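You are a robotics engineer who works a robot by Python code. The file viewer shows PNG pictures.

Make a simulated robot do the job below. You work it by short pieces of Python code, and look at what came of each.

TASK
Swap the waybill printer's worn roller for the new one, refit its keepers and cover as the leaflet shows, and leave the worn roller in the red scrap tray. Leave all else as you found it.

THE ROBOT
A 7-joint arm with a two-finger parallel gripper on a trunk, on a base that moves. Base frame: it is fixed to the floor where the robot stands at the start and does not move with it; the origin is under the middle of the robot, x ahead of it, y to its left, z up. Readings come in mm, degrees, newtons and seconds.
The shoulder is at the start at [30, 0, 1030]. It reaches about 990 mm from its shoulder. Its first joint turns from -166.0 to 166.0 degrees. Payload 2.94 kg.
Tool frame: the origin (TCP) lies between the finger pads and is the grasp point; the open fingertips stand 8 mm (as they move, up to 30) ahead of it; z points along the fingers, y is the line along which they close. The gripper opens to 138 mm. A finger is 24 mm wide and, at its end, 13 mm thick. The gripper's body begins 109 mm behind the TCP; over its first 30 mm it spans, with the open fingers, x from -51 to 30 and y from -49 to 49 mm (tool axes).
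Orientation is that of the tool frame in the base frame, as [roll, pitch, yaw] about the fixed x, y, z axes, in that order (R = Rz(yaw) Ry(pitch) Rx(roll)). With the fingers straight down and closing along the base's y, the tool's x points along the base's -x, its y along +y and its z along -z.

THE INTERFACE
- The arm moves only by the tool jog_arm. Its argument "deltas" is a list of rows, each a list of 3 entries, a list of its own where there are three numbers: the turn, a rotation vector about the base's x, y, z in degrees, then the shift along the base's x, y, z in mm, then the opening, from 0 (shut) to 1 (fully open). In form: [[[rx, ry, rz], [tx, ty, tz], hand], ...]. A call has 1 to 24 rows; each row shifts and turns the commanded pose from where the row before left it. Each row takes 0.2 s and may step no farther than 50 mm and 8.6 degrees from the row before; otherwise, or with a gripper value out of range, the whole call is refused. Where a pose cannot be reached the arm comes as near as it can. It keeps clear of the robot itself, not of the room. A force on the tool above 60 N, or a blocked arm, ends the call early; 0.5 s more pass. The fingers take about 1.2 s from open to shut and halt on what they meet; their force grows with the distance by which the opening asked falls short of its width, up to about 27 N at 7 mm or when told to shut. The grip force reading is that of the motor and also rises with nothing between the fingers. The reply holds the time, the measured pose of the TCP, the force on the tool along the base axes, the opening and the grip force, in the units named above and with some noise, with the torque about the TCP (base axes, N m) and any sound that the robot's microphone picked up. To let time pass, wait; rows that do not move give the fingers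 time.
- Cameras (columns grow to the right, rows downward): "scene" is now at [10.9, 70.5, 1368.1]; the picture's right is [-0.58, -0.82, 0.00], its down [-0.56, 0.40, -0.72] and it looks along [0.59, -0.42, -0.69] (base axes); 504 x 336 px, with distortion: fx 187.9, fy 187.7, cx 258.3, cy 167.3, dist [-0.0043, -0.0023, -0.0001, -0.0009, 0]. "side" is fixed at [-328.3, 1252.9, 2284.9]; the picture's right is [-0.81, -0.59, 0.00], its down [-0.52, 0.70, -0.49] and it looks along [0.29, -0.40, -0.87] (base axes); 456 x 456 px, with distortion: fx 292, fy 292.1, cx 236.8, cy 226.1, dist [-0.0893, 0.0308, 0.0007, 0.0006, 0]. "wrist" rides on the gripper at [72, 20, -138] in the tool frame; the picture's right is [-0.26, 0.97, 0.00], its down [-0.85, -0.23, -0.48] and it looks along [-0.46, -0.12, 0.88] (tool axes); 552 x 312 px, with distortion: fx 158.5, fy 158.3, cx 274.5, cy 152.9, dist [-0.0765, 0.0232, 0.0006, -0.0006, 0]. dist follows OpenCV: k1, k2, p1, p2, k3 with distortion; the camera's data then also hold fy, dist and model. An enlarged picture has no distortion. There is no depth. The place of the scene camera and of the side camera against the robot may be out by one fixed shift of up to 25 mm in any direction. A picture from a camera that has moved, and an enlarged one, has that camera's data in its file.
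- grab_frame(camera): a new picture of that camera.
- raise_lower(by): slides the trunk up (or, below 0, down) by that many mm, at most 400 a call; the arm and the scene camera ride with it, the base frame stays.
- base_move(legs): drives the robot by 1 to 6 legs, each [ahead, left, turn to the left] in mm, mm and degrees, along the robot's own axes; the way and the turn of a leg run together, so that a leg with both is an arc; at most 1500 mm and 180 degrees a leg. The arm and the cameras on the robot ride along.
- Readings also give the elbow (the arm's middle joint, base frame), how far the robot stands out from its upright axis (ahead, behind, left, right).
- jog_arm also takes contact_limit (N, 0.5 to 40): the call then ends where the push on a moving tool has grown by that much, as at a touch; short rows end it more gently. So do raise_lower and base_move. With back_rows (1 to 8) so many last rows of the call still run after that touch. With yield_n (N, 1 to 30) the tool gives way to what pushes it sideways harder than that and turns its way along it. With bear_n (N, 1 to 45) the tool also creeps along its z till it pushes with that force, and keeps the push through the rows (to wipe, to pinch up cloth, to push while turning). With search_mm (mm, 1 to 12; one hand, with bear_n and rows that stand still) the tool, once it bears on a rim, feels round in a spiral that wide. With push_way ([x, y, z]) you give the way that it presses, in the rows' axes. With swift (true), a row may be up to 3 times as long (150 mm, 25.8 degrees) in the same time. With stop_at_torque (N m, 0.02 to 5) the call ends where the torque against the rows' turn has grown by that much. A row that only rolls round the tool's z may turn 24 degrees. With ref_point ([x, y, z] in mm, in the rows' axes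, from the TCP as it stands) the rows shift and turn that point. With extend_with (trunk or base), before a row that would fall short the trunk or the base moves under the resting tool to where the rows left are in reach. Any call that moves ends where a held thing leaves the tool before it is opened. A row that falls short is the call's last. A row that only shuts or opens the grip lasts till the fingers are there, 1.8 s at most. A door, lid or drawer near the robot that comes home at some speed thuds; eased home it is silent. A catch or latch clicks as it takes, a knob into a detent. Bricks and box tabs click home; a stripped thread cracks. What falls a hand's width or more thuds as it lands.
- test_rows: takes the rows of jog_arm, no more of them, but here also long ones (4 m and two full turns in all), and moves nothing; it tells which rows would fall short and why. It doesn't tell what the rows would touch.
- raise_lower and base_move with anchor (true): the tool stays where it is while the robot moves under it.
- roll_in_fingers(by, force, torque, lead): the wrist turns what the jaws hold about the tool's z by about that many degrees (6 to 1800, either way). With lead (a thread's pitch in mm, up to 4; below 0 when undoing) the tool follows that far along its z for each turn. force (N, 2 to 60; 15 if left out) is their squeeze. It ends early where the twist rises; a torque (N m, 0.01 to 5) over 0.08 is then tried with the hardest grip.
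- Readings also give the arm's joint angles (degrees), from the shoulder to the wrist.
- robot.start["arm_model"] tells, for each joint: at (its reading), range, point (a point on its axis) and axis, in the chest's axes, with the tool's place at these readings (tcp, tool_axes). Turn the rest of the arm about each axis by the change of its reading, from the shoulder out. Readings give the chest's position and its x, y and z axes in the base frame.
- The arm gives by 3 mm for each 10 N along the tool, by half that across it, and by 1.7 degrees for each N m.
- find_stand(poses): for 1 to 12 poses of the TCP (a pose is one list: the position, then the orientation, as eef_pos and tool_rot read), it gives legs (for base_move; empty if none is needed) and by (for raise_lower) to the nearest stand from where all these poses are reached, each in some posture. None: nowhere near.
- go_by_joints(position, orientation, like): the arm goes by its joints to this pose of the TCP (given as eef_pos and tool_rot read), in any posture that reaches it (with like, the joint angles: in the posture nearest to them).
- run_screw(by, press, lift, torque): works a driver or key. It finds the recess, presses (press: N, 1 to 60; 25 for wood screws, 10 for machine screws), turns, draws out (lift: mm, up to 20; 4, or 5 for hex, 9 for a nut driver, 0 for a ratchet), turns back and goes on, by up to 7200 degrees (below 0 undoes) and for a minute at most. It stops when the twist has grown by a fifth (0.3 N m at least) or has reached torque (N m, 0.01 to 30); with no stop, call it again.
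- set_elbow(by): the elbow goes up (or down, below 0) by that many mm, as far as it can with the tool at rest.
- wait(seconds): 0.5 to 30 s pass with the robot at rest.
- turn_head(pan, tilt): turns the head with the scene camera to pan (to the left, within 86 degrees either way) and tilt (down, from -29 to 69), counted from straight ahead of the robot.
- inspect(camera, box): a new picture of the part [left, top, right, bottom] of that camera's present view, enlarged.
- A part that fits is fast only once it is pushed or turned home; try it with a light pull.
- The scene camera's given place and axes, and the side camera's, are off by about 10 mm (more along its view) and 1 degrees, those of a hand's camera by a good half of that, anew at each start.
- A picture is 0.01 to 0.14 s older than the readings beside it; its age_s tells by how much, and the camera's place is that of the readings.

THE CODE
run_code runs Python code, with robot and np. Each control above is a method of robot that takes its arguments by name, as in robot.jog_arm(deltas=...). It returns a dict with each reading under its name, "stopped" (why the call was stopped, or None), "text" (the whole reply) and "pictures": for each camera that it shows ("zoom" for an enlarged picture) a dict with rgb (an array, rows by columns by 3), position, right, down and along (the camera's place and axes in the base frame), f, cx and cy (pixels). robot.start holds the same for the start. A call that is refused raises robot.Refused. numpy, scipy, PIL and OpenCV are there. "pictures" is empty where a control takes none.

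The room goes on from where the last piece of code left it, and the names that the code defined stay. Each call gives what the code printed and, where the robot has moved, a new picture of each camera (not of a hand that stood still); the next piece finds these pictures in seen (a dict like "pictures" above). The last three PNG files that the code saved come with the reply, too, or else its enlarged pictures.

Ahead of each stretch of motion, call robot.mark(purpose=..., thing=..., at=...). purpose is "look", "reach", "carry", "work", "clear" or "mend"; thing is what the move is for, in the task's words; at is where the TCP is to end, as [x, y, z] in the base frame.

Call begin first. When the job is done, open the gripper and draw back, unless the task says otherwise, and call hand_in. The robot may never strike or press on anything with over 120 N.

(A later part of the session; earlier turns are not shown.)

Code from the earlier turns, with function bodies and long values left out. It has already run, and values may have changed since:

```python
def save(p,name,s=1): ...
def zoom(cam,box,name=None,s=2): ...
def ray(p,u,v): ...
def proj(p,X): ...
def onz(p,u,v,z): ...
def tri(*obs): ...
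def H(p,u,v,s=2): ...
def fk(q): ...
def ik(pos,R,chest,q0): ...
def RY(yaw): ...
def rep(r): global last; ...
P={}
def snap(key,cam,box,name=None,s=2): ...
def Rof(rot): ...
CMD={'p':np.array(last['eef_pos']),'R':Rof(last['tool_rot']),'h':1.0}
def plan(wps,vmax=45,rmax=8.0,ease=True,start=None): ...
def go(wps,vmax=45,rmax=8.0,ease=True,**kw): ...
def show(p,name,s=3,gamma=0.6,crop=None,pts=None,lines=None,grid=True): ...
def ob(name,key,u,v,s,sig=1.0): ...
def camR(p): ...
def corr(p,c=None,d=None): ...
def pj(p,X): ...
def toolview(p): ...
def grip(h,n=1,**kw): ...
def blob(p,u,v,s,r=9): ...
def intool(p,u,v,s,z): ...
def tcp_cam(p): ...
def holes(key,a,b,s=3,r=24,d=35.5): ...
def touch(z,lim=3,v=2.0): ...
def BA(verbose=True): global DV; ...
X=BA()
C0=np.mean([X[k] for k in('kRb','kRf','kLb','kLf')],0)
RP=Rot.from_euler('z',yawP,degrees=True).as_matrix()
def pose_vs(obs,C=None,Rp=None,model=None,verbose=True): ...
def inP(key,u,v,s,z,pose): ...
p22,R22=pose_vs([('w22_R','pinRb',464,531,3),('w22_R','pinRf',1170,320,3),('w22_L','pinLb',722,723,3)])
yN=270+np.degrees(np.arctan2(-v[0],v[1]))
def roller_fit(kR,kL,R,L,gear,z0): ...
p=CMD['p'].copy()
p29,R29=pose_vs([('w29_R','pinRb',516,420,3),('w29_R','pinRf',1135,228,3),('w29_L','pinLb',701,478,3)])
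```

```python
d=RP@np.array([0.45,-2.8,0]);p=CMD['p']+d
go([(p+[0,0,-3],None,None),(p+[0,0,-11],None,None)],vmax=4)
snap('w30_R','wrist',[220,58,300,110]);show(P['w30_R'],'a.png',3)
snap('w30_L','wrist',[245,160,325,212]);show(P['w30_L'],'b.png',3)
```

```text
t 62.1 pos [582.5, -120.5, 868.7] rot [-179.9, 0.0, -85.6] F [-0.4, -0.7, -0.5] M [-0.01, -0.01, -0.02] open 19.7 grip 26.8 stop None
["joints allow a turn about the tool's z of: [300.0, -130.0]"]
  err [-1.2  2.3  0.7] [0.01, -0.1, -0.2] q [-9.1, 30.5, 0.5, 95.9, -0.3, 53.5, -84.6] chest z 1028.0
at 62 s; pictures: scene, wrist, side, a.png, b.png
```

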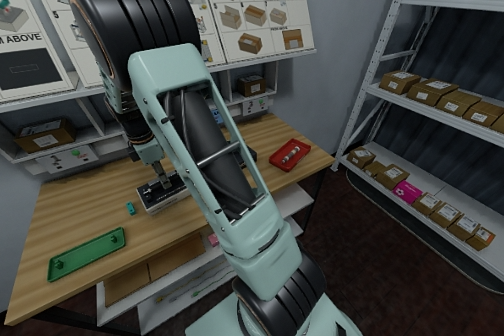

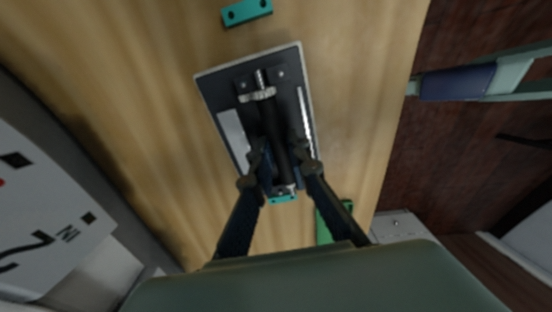

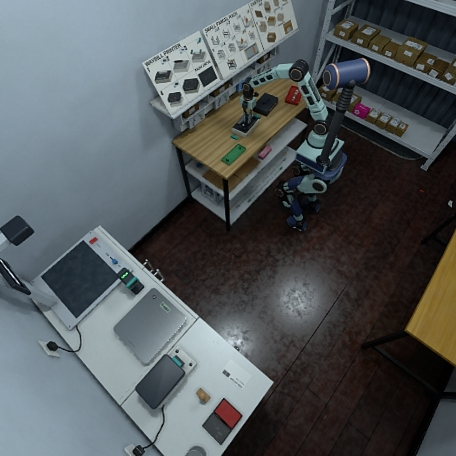

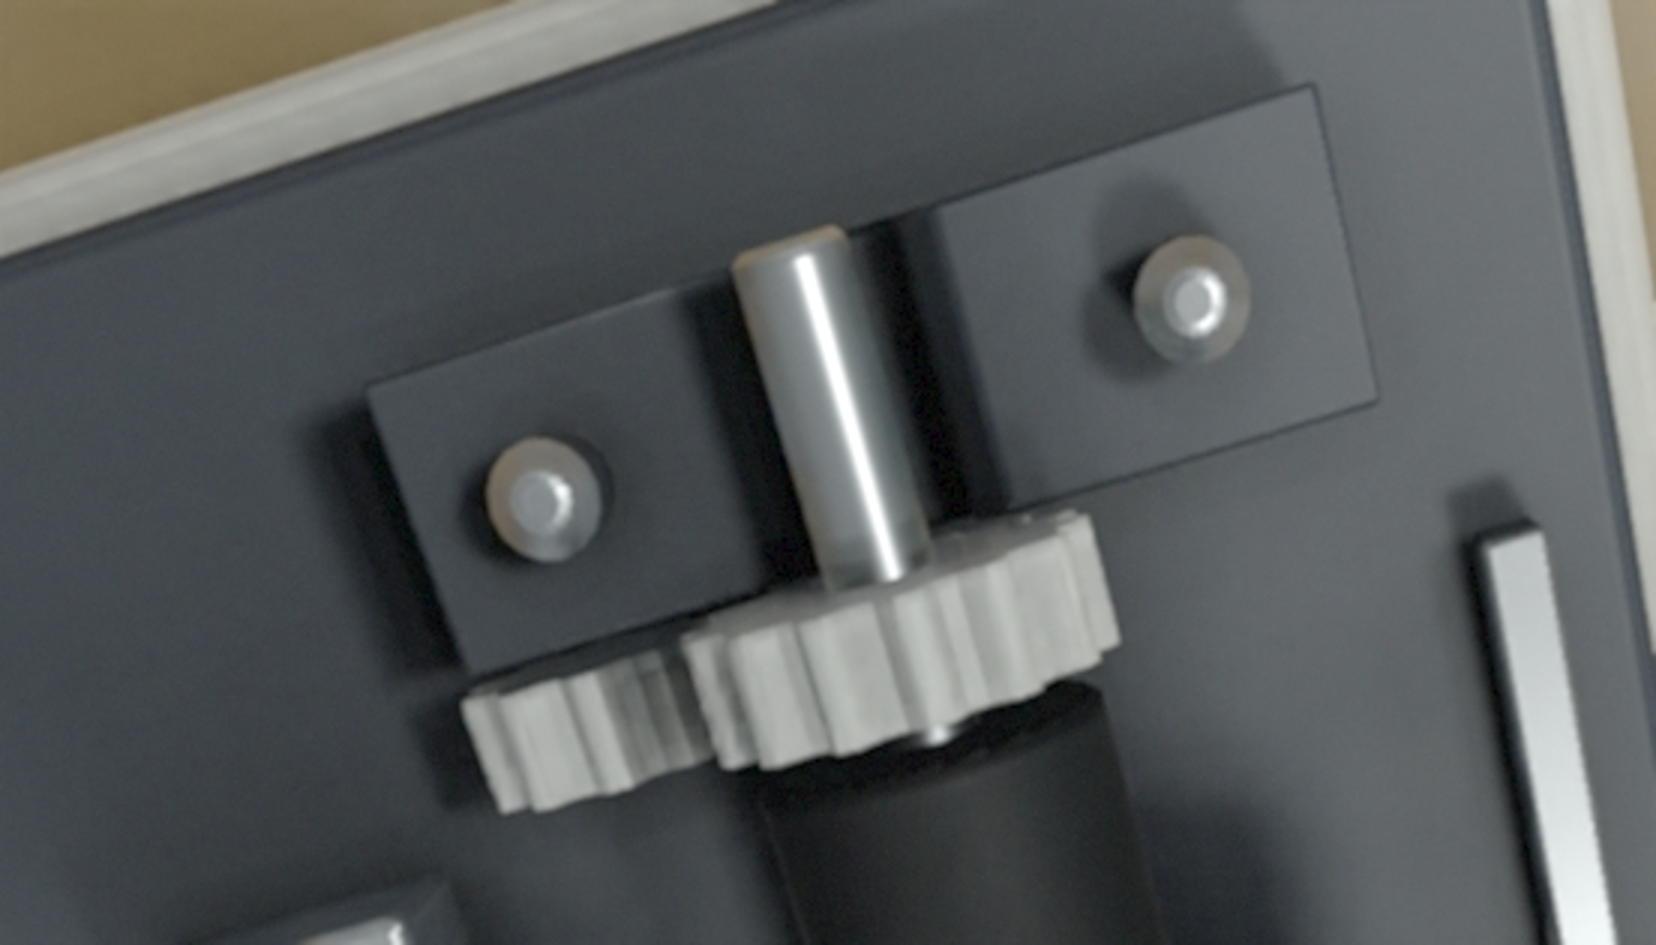

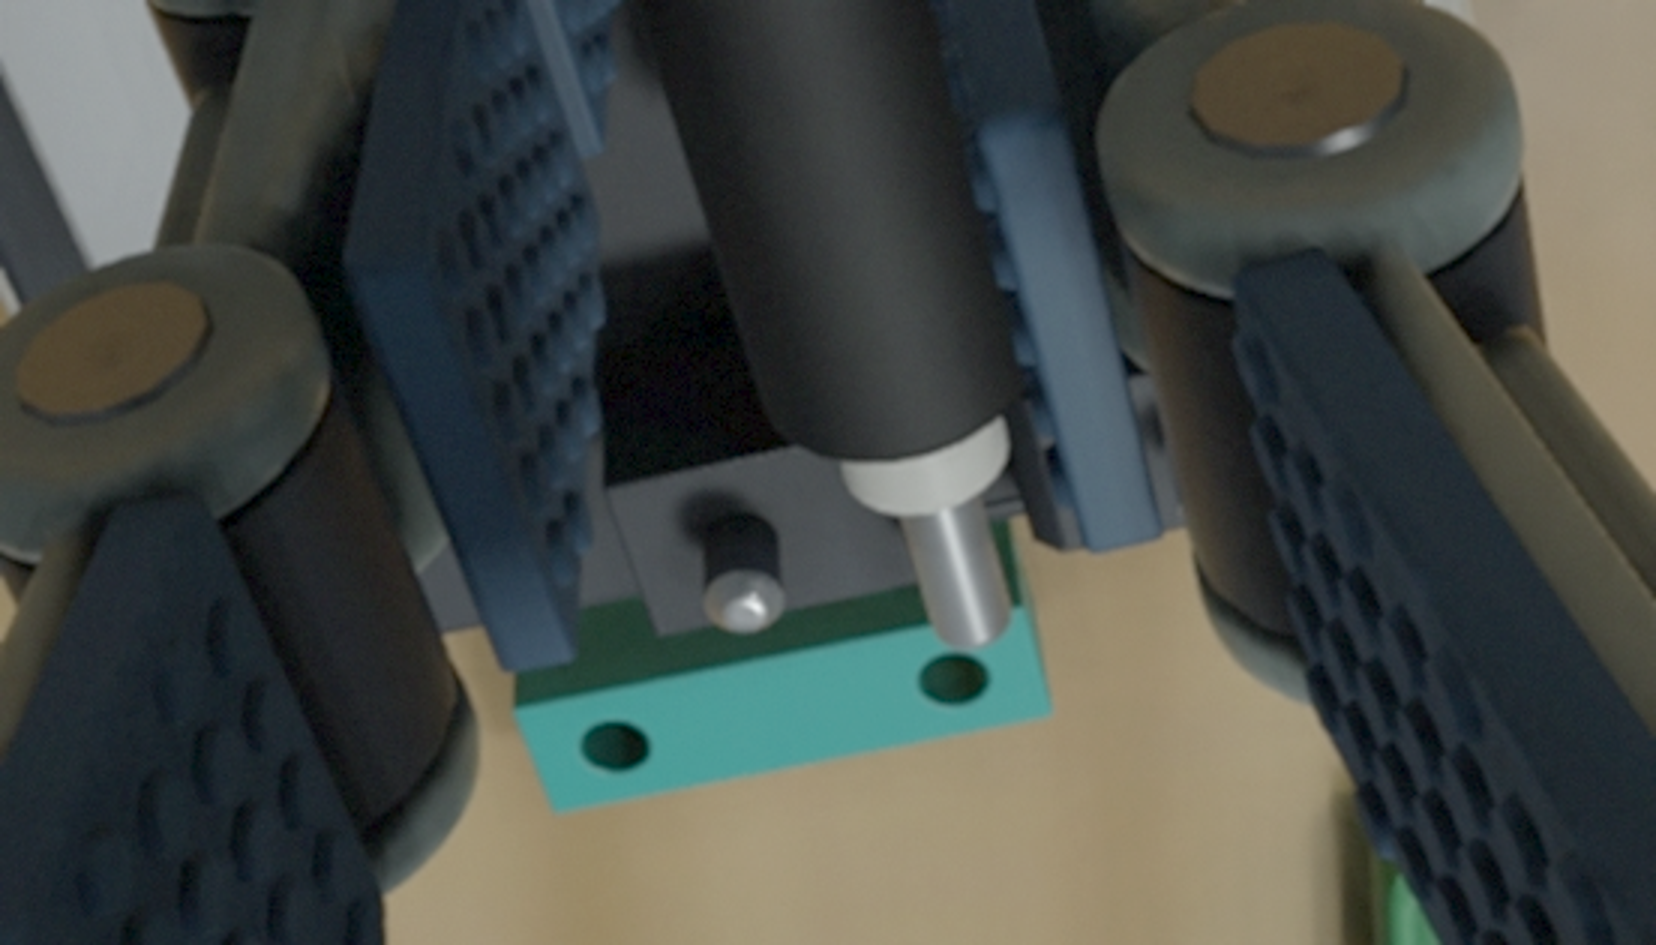

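```python
p30,R30=pose_vs([('w30_R','pinRb',537,502,3),('w30_R','pinRf',1193,302,3),('w30_L','pinLb',743,608,3)])
e=[p30+R30@np.array(x) for x in [(77.46,-0.17,20.5),(-75.8,-0.2,20.5)]]
with np.printoptions(precision=2): print(e)
c=(e[0]+e[1])/2;d=RP@np.array([-c[0],-c[1],0]);print(d)
if np.linalg.norm(d)<3:
    p=CMD['p']+d;p0=CMD['p'].copy()
    r=go([(p+[0,0,-2],None,None),(p+[0,0,-15],None,None)],vmax=1.7,ease=False,contact_limit=4)
    if r['stopped']: CMD['p']=np.array([p[0],p[1],r['eef_pos'][2]])
    snap('w31_R','wrist',[220,58,300,110]);show(P['w31_R'],'a.png',3)
    snap('w31_L','wrist',[245,160,325,212]);show(P['w31_L'],'b.png',3)
```

```text
TCP in printer frame [  1.27  -0.31 868.41] rot corr [ 0.1  -0.    0.09] by eef [  1.5    0.71 868.7 ] by cam [  1.56   0.88 868.06] res 1.2
[array([  1.32, -77.74, 847.77]), array([  1.66,  75.52, 848.04])]
[-1.6  1.   0. ]
t 64.8 pos [579.5, -120.2, 857.5] rot [-179.8, 0.1, -85.7] F [1.6, -1.2, 0.3] M [0.08, -0.02, 0.01] open 19.7 grip 26.5 stop stopped in row 10: the force on the tool changed by as much as was asked; the commanded pose now lies on the row's line, as far along as the tool got
t: 64.8
eef_pos: [579.5, -120.2, 857.5]
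tool_rot: [-179.8, 0.1, -85.7]
wrist_force: [1.6, -1.2, 0.3]
moment: [0.08, -0.02, 0.01]
opening: 19.7
grip_force: 26.5
joint angles: [-9.0, 31.1, 0.7, 96.9, -0.3, 51.7, -84.5]
elbow: [287.1, -173.0, 1316.0]
joints allow a turn about the tool's z of: [300.0, -130.0]
trunk travel left (down, up): [-248.0, 206.0]
robot x, y, heading: [42.3, -207.8, 0.0]
stands out: [585.0, 283.0, 283.0, 283.0]
chest position: [43.1, -206.2, 1027.9]
chest axes: [[1.0, 0.0017, -0.0001], [-0.0017, 1.0, 0.0001], [0.0001, -0.0001, 1.0]]
head pan, tilt: [-35.4, 43.6]
stopped in row 10: the force on the tool changed by as much as was asked; the commanded pose now lies on the row's line, as far along as the tool got
  err [0. 0. 0.] [0.12, -0.19, -0.3] q [-9.0, 31.1, 0.7, 96.9, -0.3, 51.7, -84.5] chest z 1027.9
at 65 s; pictures: scene, wrist, side, a.png, b.png
```

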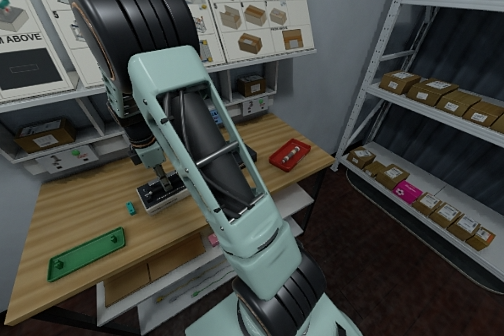

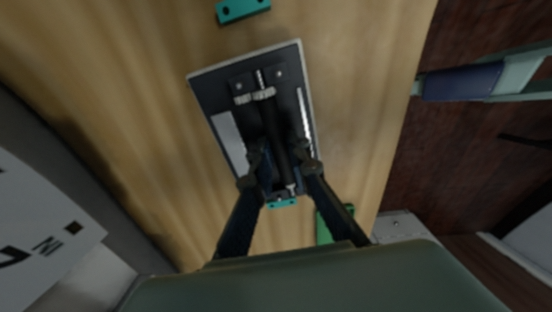

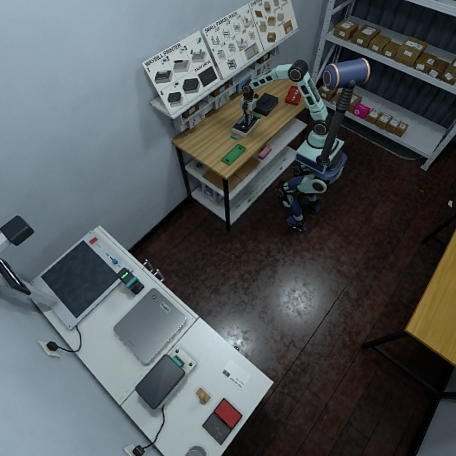

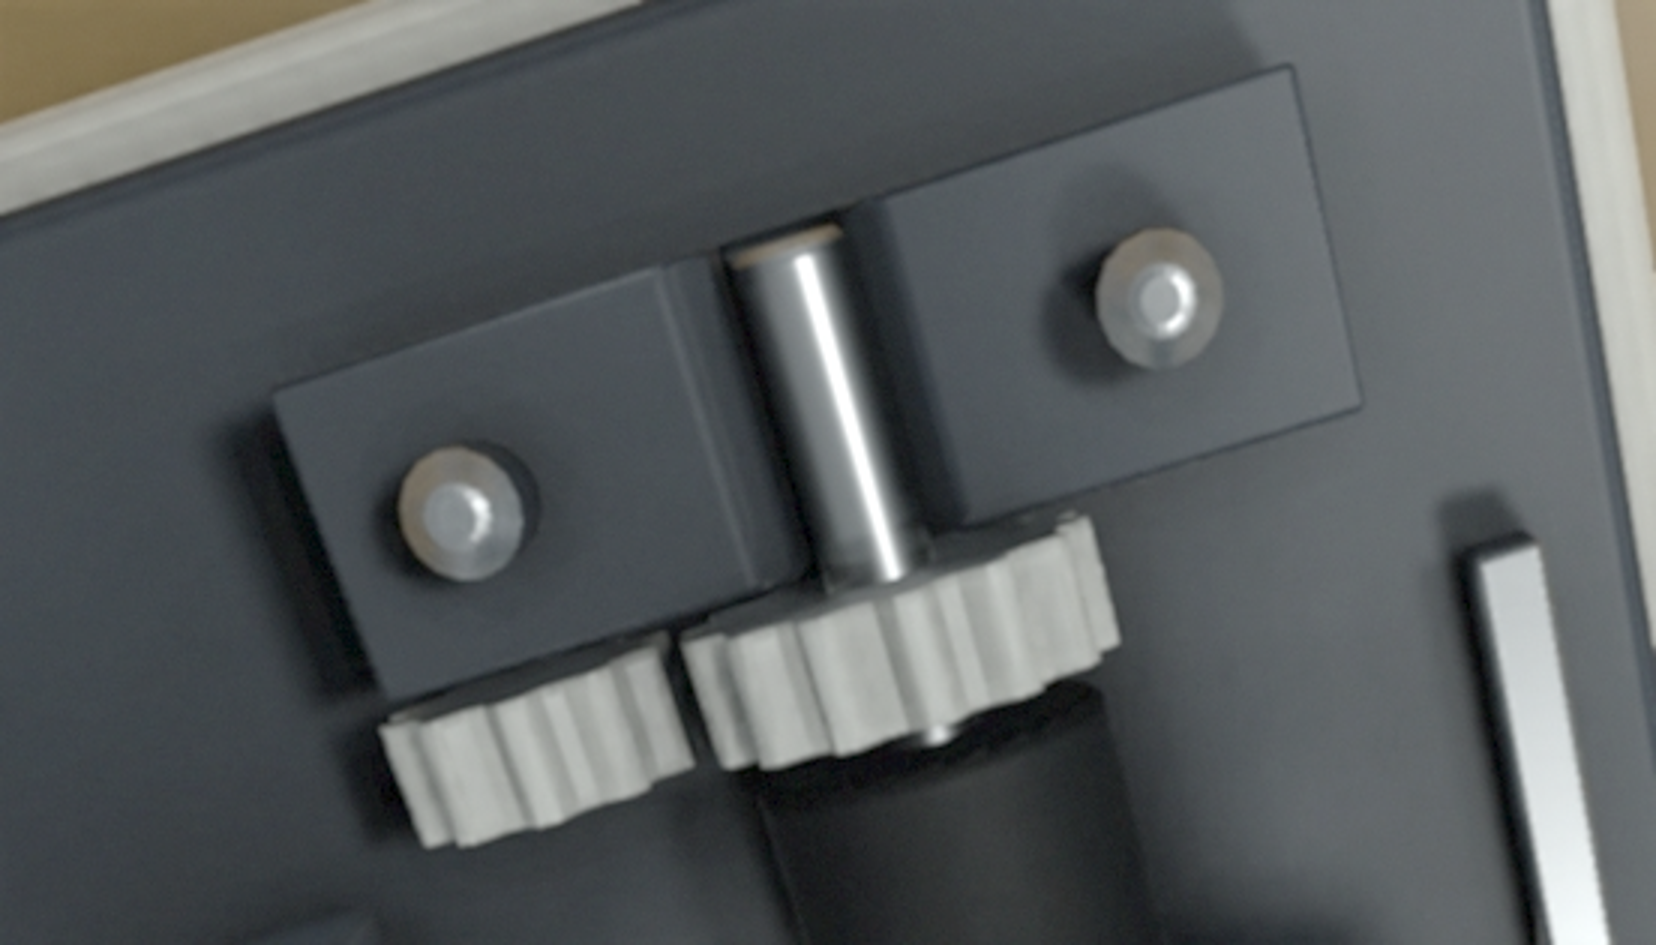

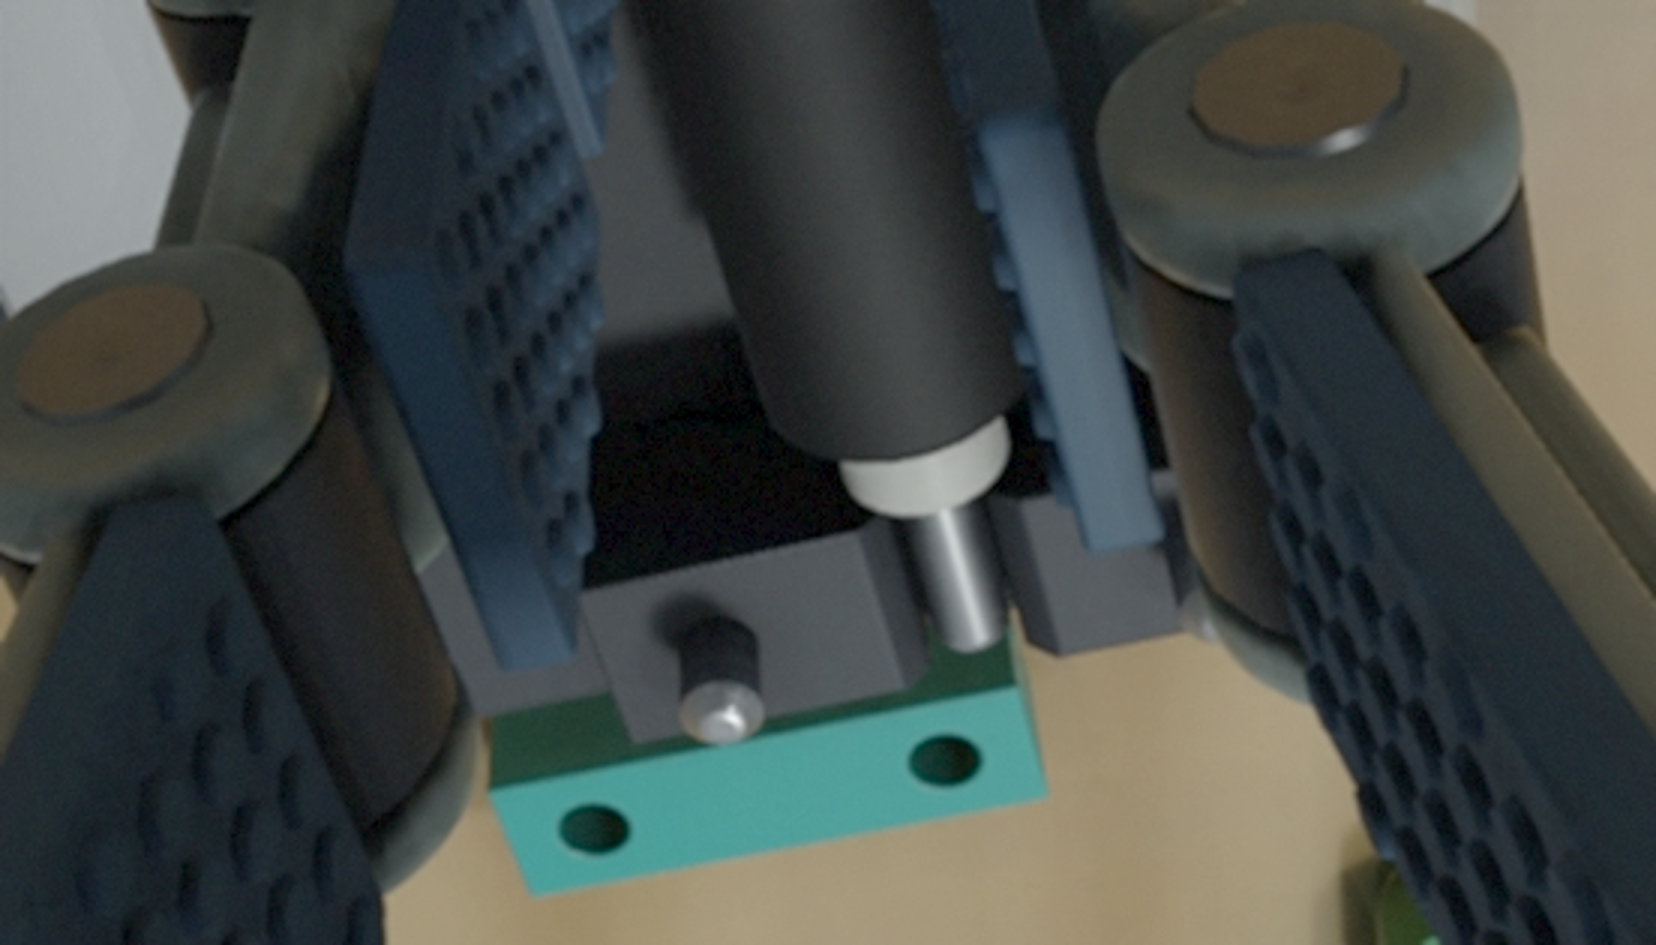

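```python
p31,R31=pose_vs([('w31_R','pinRb',454,517,3),('w31_R','pinRf',1161,300,3),('w31_L','pinLb',722,719,3)])
robot.mark(purpose='clear',thing='new roller',at=[581,-120,890])
grip(0.21)
p=CMD['p'].copy()
robot.mark(purpose='reach',thing='left keeper',at=[599,17,811])
go([((p[0],p[1],886),None,None),((586,-95,902),None,0.3),((598,-2,896),None,0.48),((600,15.5,868),274.5,None),((600,15.5,834),None,None)],vmax=30)
snap('w32','wrist',[230,100,340,174]);show(P['w32'],'a.png',3)
snap('w32_b','wrist',[190,0,360,120]);show(P['w32_b'],'b.png',3)
```

```text
TCP in printer frame [ -0.45   0.65 856.61] rot corr [ 0.13 -0.    0.16] by eef [ -1.46   1.25 857.5 ] by cam [ -0.28   1.56 856.97] res 1.3
t 65.3 pos [579.4, -119.7, 856.9] rot [-179.8, 0.1, -85.6] F [-0.9, -0.2, -0.3] M [-0.02, 0.01, 0.02] open 28.4 grip 0.1 stop None
t 67.6 pos [600.3, 17.5, 834.9] rot [-179.8, 0.1, -85.6] F [0.3, -0.2, -0.1] M [0.02, 0.01, -0.01] open 66.4 grip 0.1 stop None
["joints allow a turn about the tool's z of: [280.0, -130.0]"]
  err [0.3 2.  0.9] [0.12, -0.19, -0.1] q [-20.7, 41.1, 3.3, 83.5, -2.7, 55.3, -69.7] chest z 1028.0
at 68 s; pictures: scene, wrist, side, a.png, b.png
```

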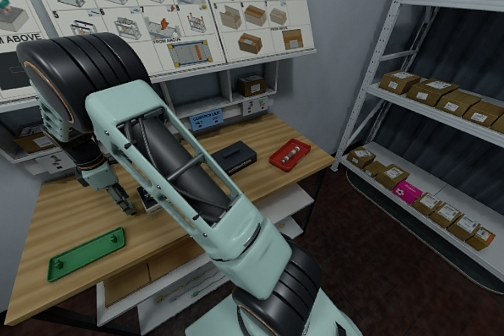

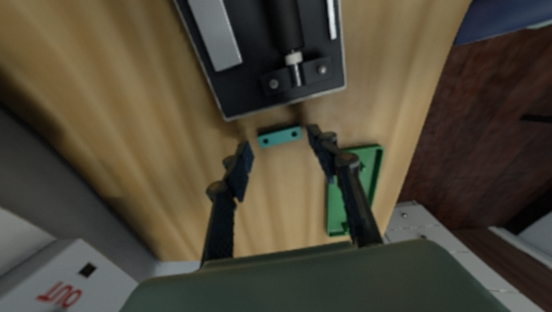

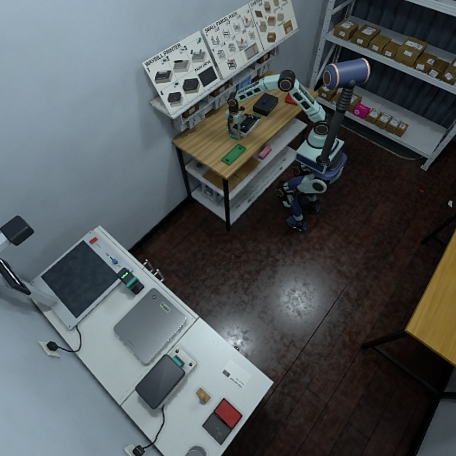

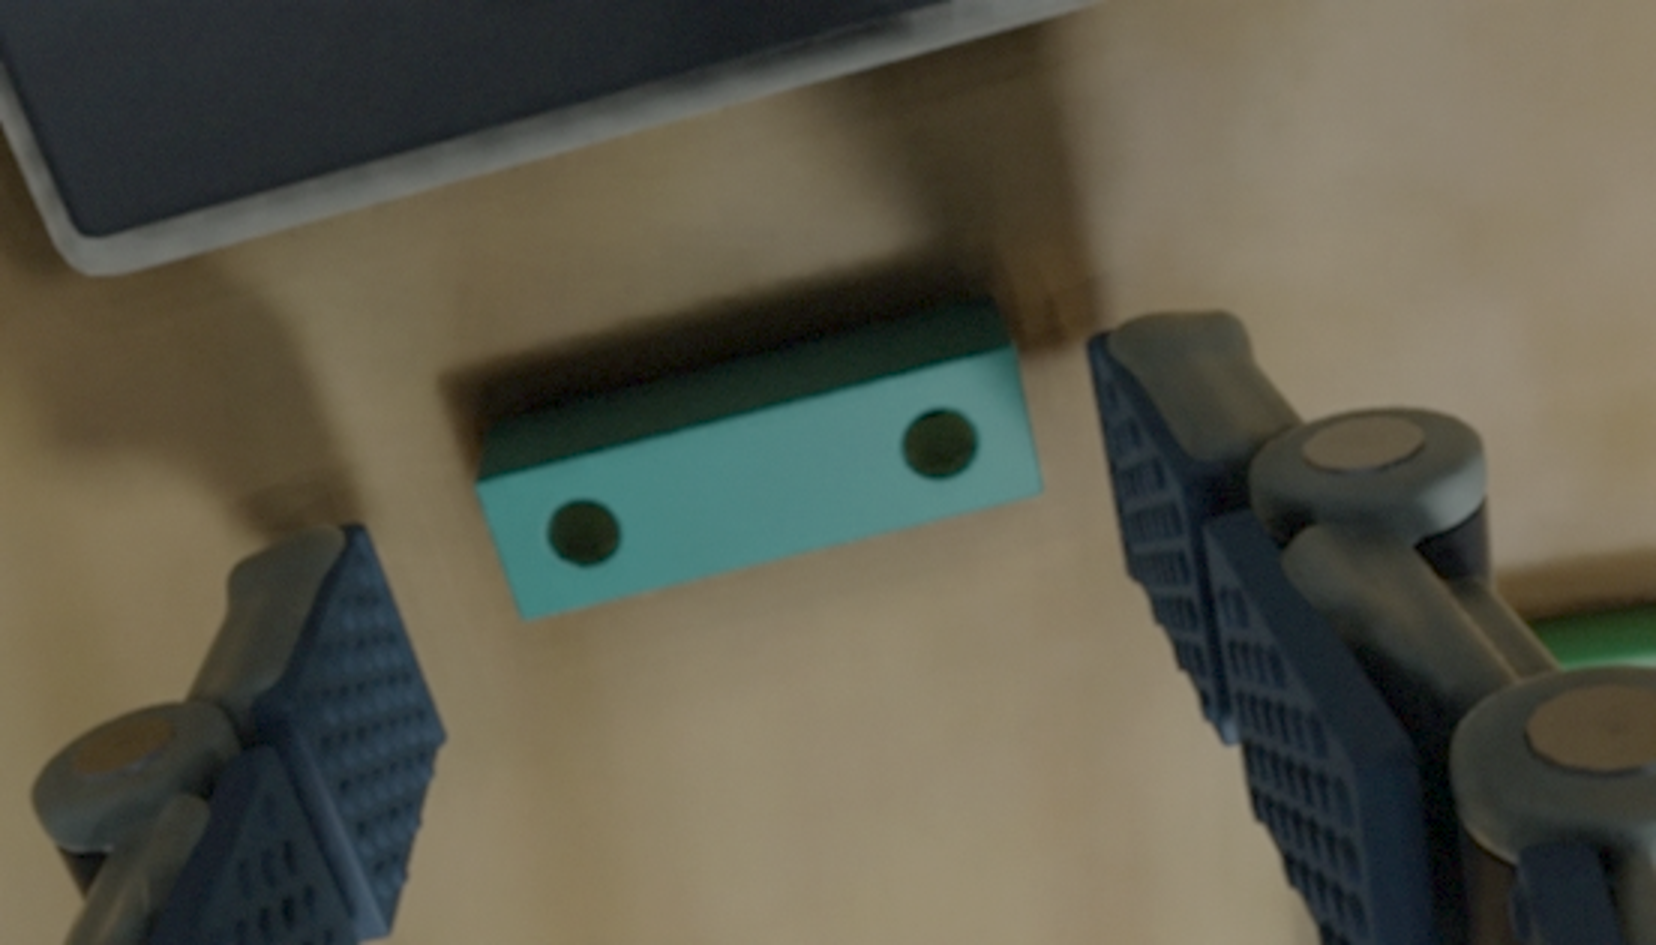

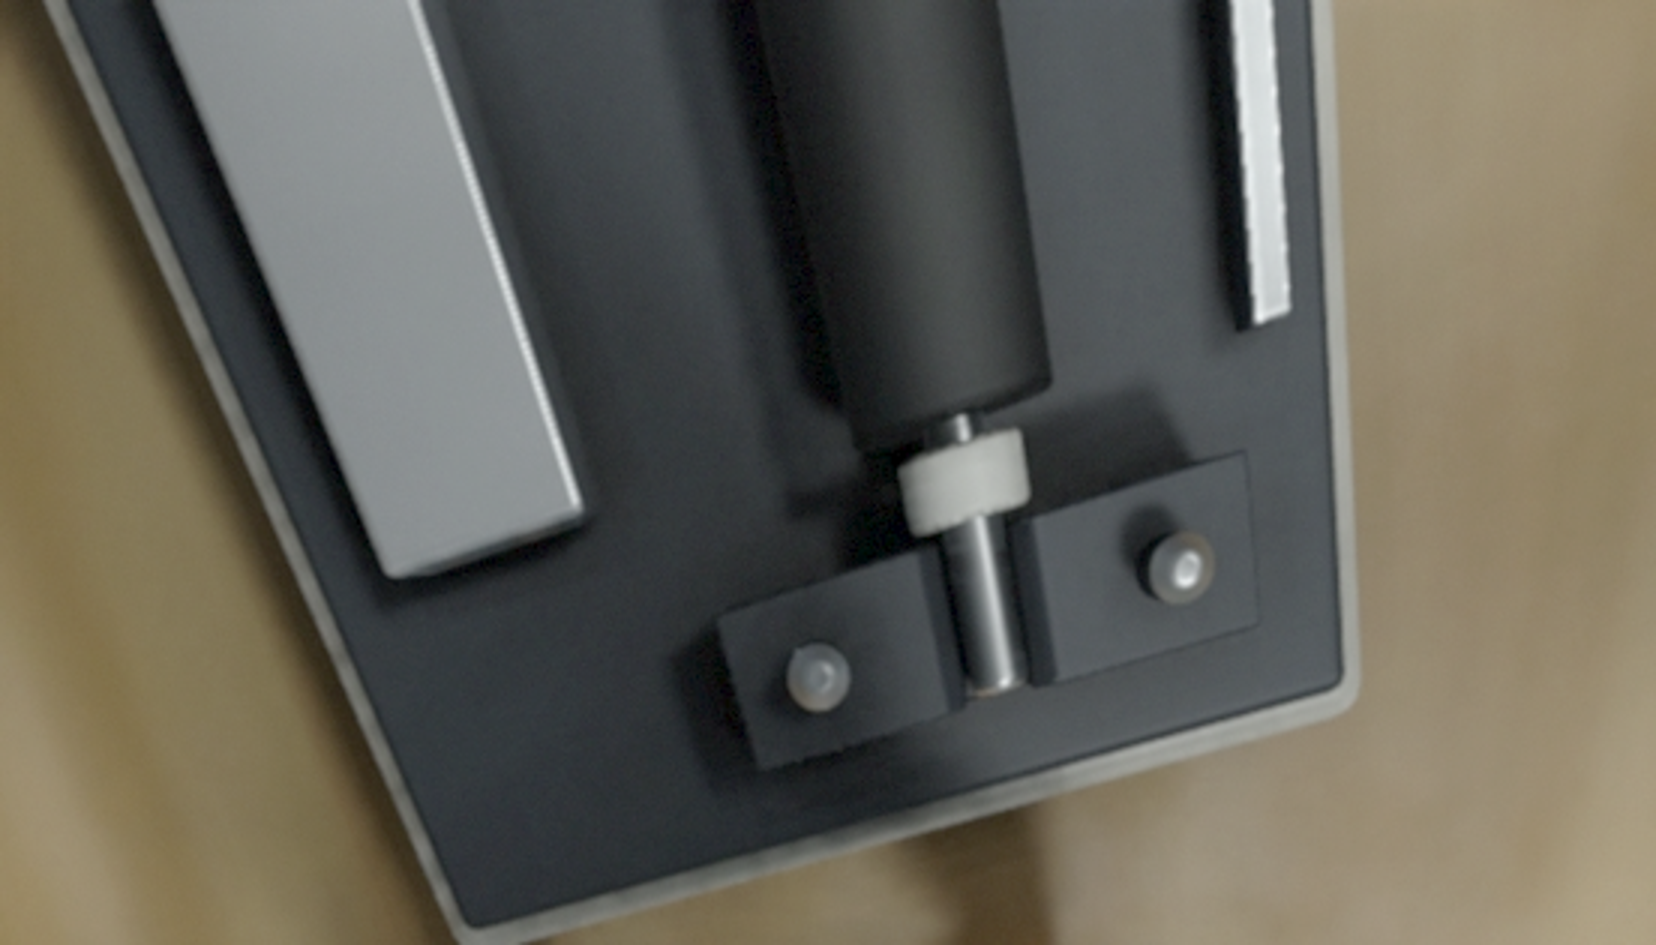

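```python
def holes(key,a,b,s=3,r=24,d=35.8):
    p=P[key];A=blob(p,*a,s,r);B=blob(p,*b,s,r);q=corr(toolview(p))
    from scipy.optimize import brentq
    z=brentq(lambda z:np.linalg.norm(onz(q,*A,z)-onz(q,*B,z))-d,-40,200)
    a3,b3=onz(q,*A,z),onz(q,*B,z);v=b3-a3
    with np.printoptions(precision=2): print(key,'px',np.array(A),np.array(B),'tool centre',(a3+b3)/2,'angle',round(np.degrees(np.arctan2(v[0],v[1])),2))
    return (a3+b3)/2
holes('w13',(556,648),(954,550),r=20);holes('w18',(560,678),(960,580),r=20)
c=holes('w32',(584,533),(940,443),r=18)
d=CMD['R'].apply(c-[0,0,16.0]);print(d)
go([(CMD['p']+d,None,0.45)],vmax=12)
if abs(last['wrist_force'][2])<3:
    grip(0.0)
    snap('w33','wrist',[230,100,340,174]);holes('w33',(556,655),(954,555),r=22)
    robot.mark(purpose='carry',thing='left keeper',at=[575.5,-51.5,872])
    p=CMD['p'].copy()
    go([((p[0],p[1],872),None,None),((594,-4,900),None,None),((579,-44,902),274.6,None),((576.2,-53,891),None,None)],vmax=25)
    snap('w34','wrist',[230,100,340,174]);show(P['w34'],'a.png',3);holes('w34',(556,655),(954,555),r=22)
    snap('w34_b','wrist',[190,0,350,160]);show(P['w34_b'],'b.png',3)
    snap('w34_g','wrist',[195,0,290,54]);show(P['w34_g'],'c.png',3)
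```

```text
w13 px [184.96 215.87] [317.56 183.17] tool centre [ 0.19 -0.06 16.67] angle 0.2
w18 px [186.31 225.46] [319.85 193.12] tool centre [-1.62 -0.1  14.52] angle 0.06
w32 px [194.26 177.3 ] [312.82 147.6 ] tool centre [ 0.07  1.3  40.38] angle 0.0
[ -1.3  -0.2 -24.4]
t 68.6 pos [596.0, 15.7, 808.1] rot [-179.8, 0.1, -85.6] F [0.5, 0.9, 2.1] M [-0.04, 0.03, 0.02] open 62.3 grip 0.1 stop None
["joints allow a turn about the tool's z of: [280.0, -140.0]"]
  err [-2.7  0.4 -1.5] [0.12, -0.19, -0.1] q [-20.7, 42.8, 3.4, 85.1, -2.9, 51.9, -69.4] chest z 1028.0
t 69.6 pos [595.8, 16.0, 808.6] rot [180.0, 0.1, -85.6] F [-1.3, 2.1, 3.6] M [-0.01, -0.05, -0.03] open 54.0 grip 26.7 stop None
w33 px [185.74 222.24] [323.34 186.92] tool centre [ 1.84  1.01 10.09] angle 0.88
t 71.6 pos [572.9, -50.6, 891.6] rot [179.9, 0.0, -85.5] F [-0.3, 0.1, -0.7] M [-0.01, 0.02, -0.02] open 54.0 grip 26.4 stop None
["joints allow a turn about the tool's z of: [290.0, -140.0]"]
  err [-3.3  2.4  0.6] [-0.01, 0.1, -0.1] q [-15.5, 30.1, 2.3, 92.4, -1.3, 57.6, -76.2] chest z 1028.3
w34 px [185.71 222.3 ] [319.93 189.6 ] tool centre [-0.46  0.12 14.12] angle 0.11
at 72 s; pictures: scene, wrist, side, a.png, b.png, c.png
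```

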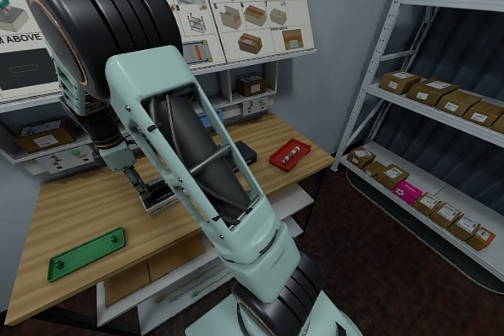

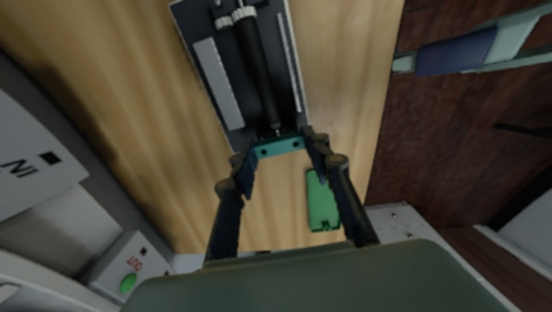

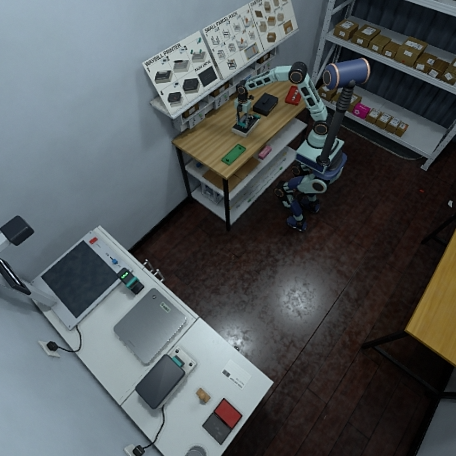

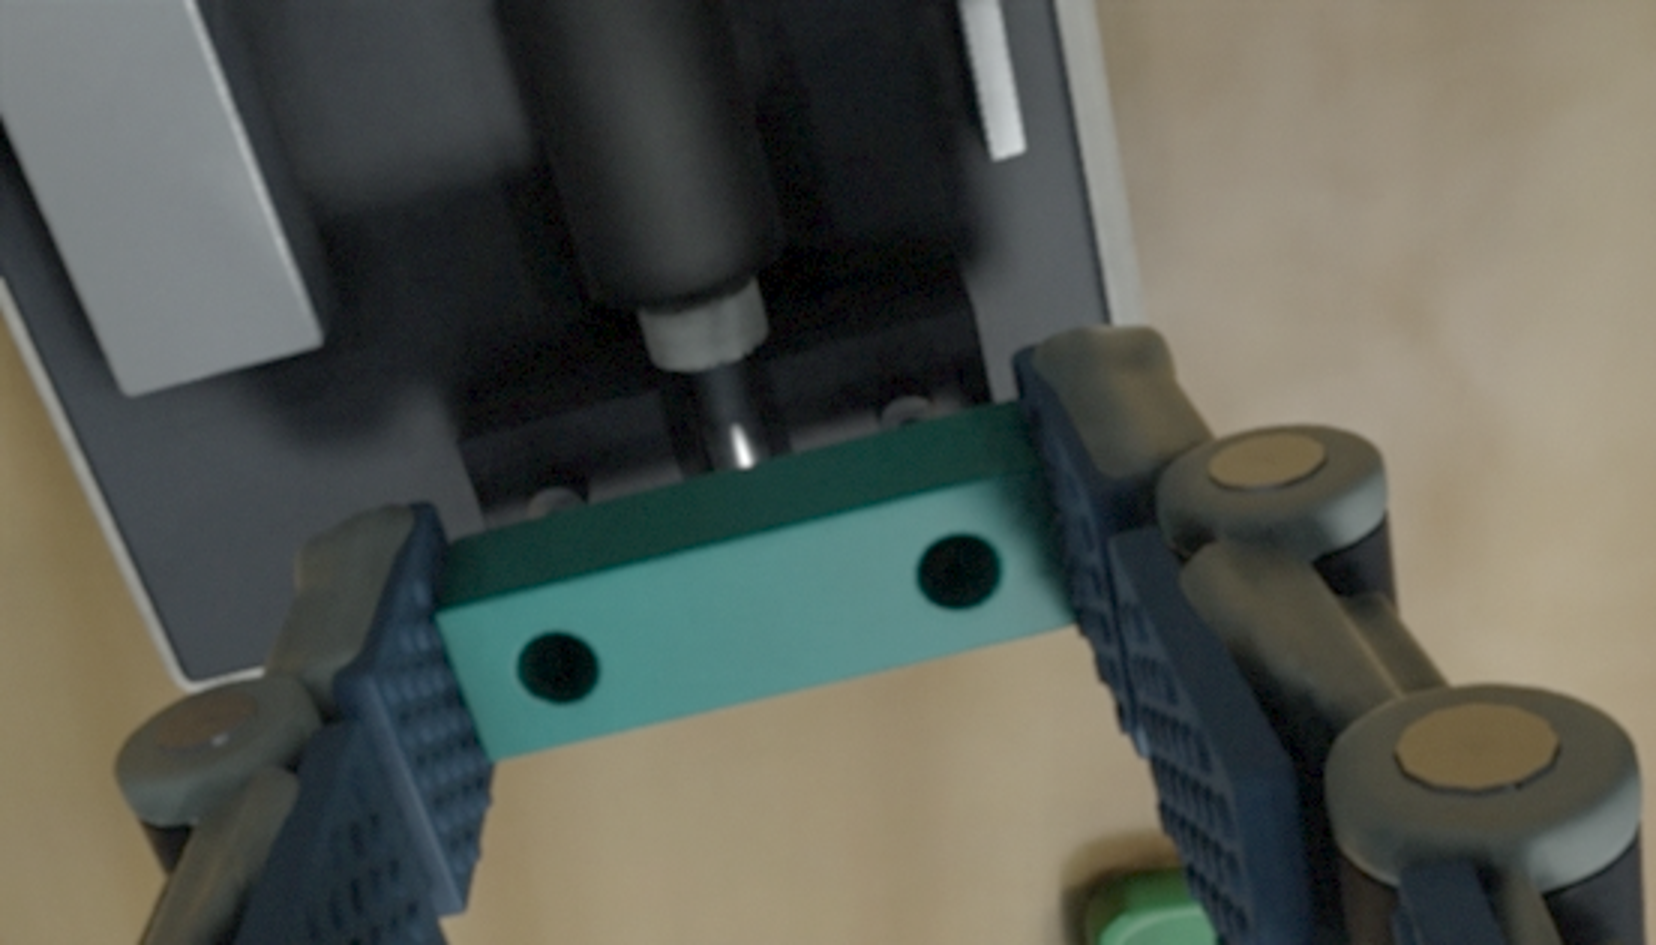

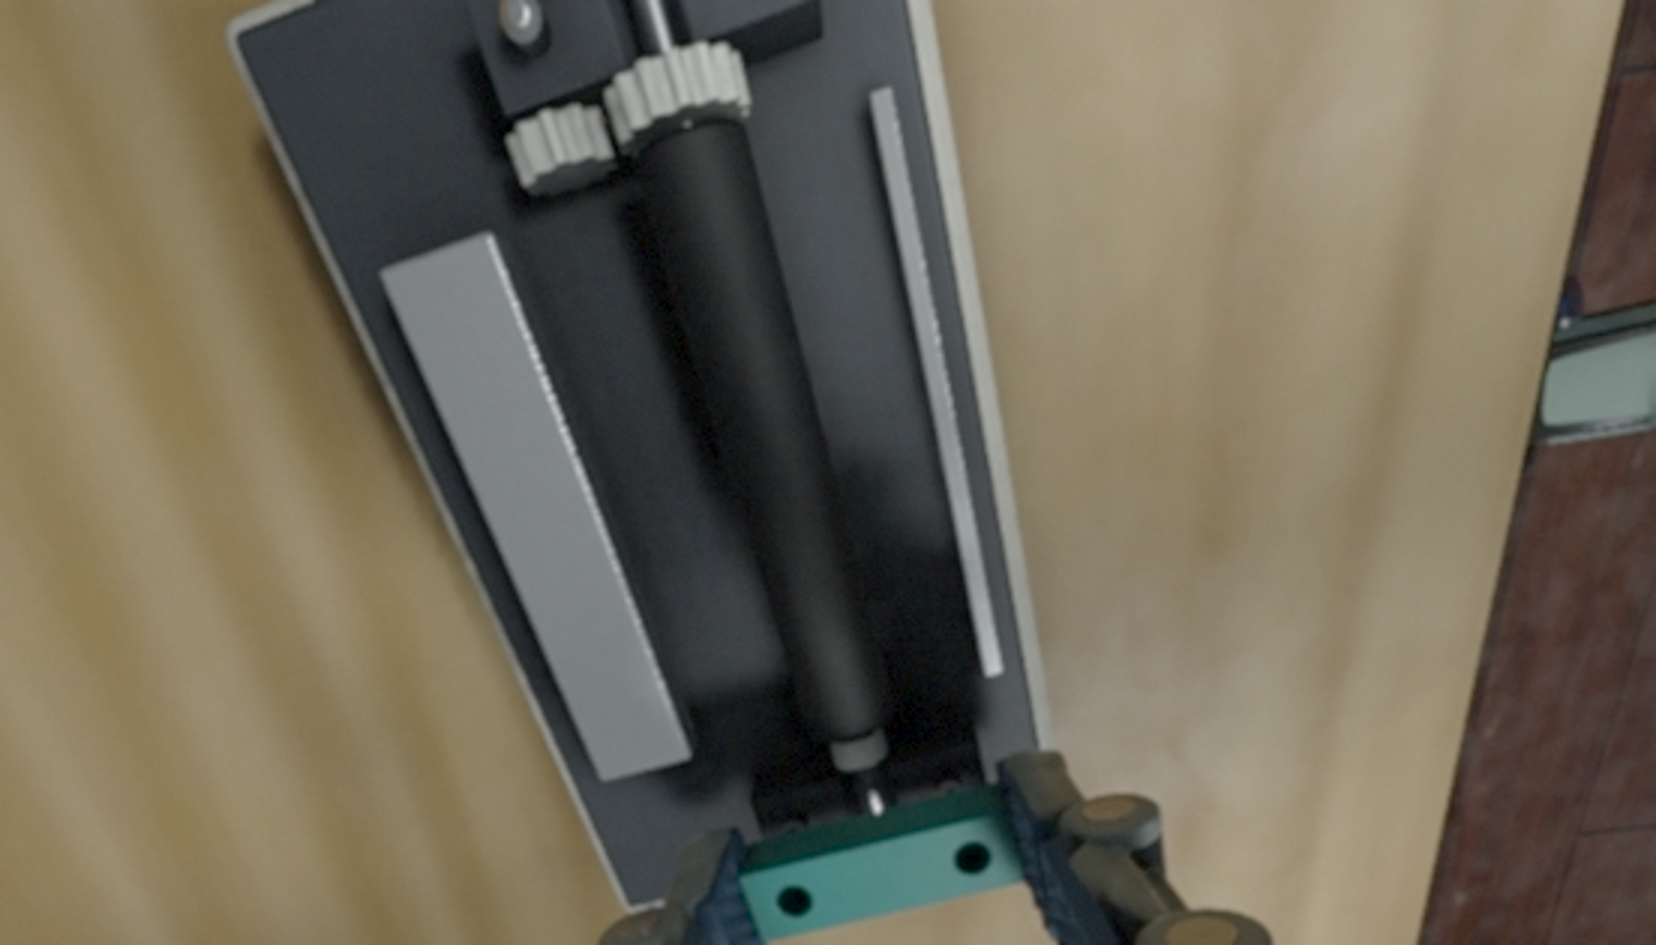

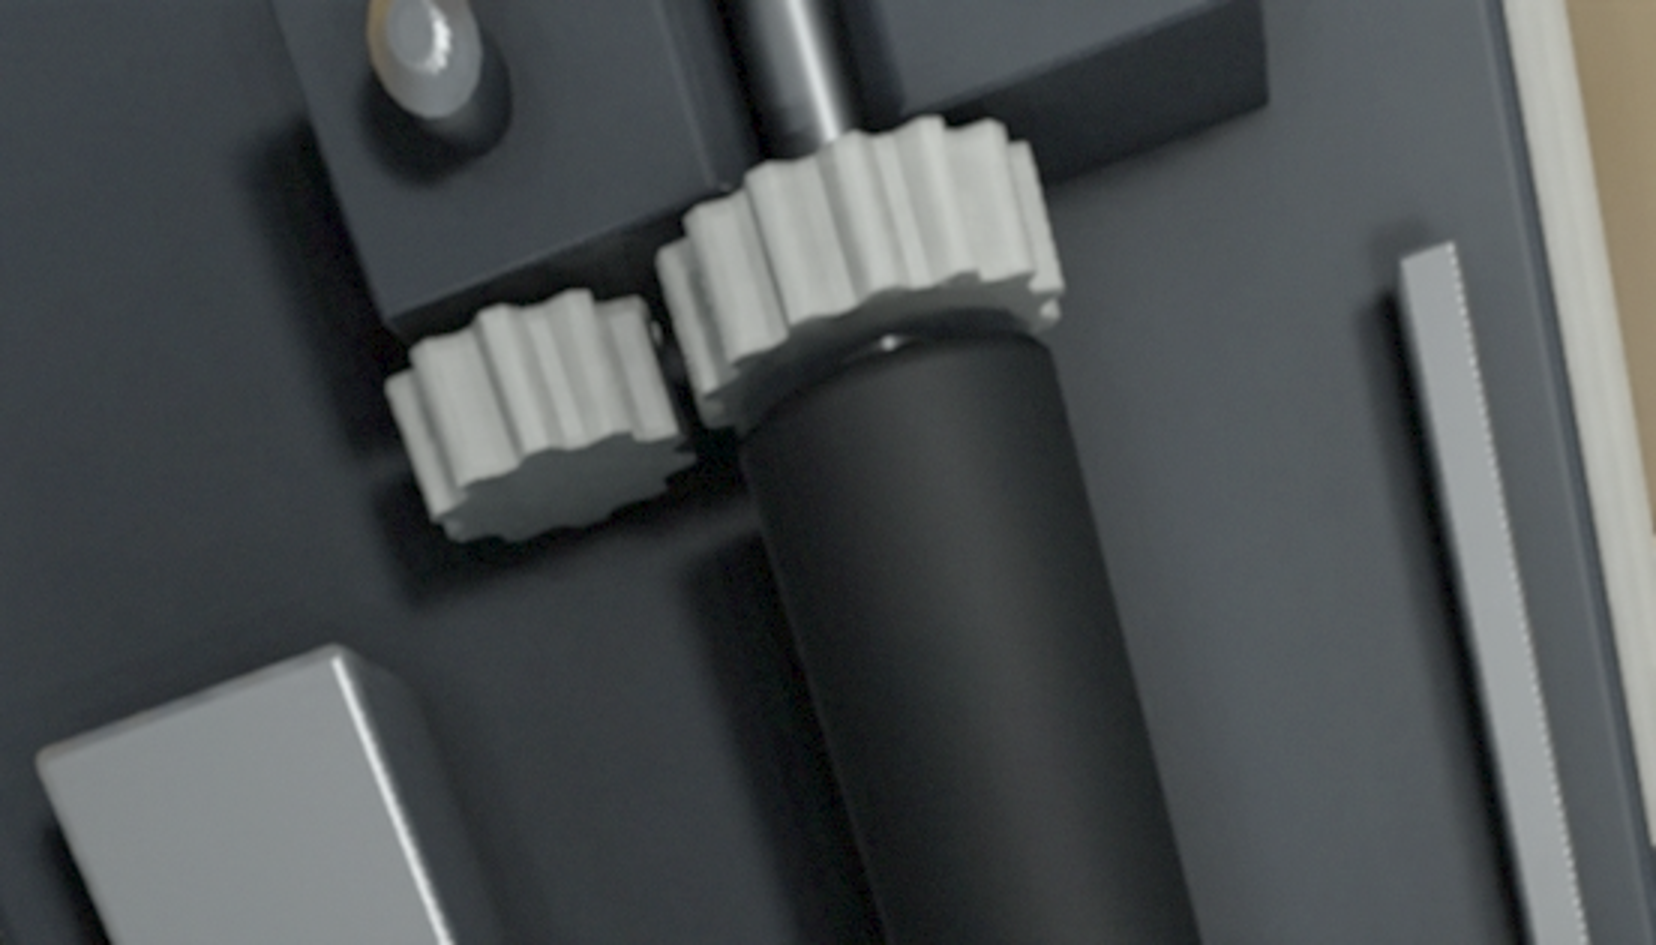

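```python
toP=lambda x:RP.T@(x-[C0[0],C0[1],0])
M2={k:toP(X[k]) for k in ['headFL','headBL','headFR','barLb','pinRb','pinLb','pinLf','deckBL','deckBR','deckFR','deckFL']}
M2['headBR']=np.array([58.6,-50,837.3]);M2['pinRf']=np.array([-18,-70.2,847.6])
def hc(key,a,b,r=20,z=None):
    return holes(key,a,b,r=r)
print('ref w16');ps=pose_vs([('w16','headFL',343,332,3),('w16','headBL',155,388,3),('w16','barLb',993,160,3),('w16_g','headFR',392,690,3),('w16_g','pinRb',475,108,3)],model=M2)
c=np.mean([intool(P['w16'],*uv,3,ps[0][2]-857.5) for uv in [(568,542),(923,453)]],0);print('seated keeper in printer frame',ps[0]+ps[1]@c)
print('ref w18');ps=pose_vs([('w18','headFL',349,353,3),('w18','headBL',151,406,3),('w18','barLb',1017,171,3)],model=M2);print(ps[0]+ps[1]@np.array([-1.62,-0.1,14.5]))
print('now');ps=pose_vs([('w34','headFL',323,343,3),('w34','headBL',128,396,3),('w34','barLb',993,161,3),('w34_g','headFR',340,646,3),('w34_g','pinRb',417,35,3)],model=M2)
k=ps[0]+ps[1]@np.array([-0.46,0.12,14.1]);print('held keeper',k)
print('pins seen',inP('w34',557,516,3,846.5,ps),inP('w34',908,423,3,846.5,ps))
```

```text
ref w16
TCP in printer frame [ -0.46  69.63 897.57] rot corr [ 0.01 -0.01 -0.01] by eef [ -0.26  68.37 898.7 ] by cam [  0.16  71.01 897.25] res 0.3
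seated keeper in printer frame [ -0.   70.  857.5]
ref w18
TCP in printer frame [  0.96  69.69 890.52] rot corr [ 0.01  0.01 -0.07] by eef [  0.91  69.27 891.9 ] by cam [  0.67  69.3  891.94] res 1.5
[  1.1  71.4 876. ]
now
TCP in printer frame [ -0.97  71.31 891.38] rot corr [-0.02 -0.02 -0.04] by eef [ -2.45  71.15 891.6 ] by cam [ -1.71  70.23 891.49] res 1.6
held keeper [ -1.1  71.8 877.3]
pins seen [ 18.4  70.6 846.5] [-17.8  70.2 846.5]
at 72 s; pictures: none, as the robot has not moved
```

```python
d=RP@np.array([1.0,-1.6,0]);p=CMD['p']+d
go([(p+[0,0,-4],None,None),(p+[0,0,-10.5],None,None)],vmax=4)
snap('w35','wrist',[230,100,340,174]);show(P['w35'],'a.png',3)
snap('w35_g','wrist',[195,0,290,54]);show(P['w35_g'],'c.png',3)
```

```text
t 72.7 pos [575.8, -52.9, 878.9] rot [179.9, 0.0, -85.5] F [0.1, -1.1, -0.4] M [0.04, 0.02, 0.03] open 54.0 grip 26.4 stop None
["joints allow a turn about the tool's z of: [290.0, -140.0]"]
  err [-1.5  1.6 -1.6] [-0.01, 0.1, -0.1] q [-15.3, 31.0, 2.3, 93.1, -1.4, 56.0, -76.4] chest z 1028.3
at 73 s; pictures: scene, wrist, side, a.png, c.png
```

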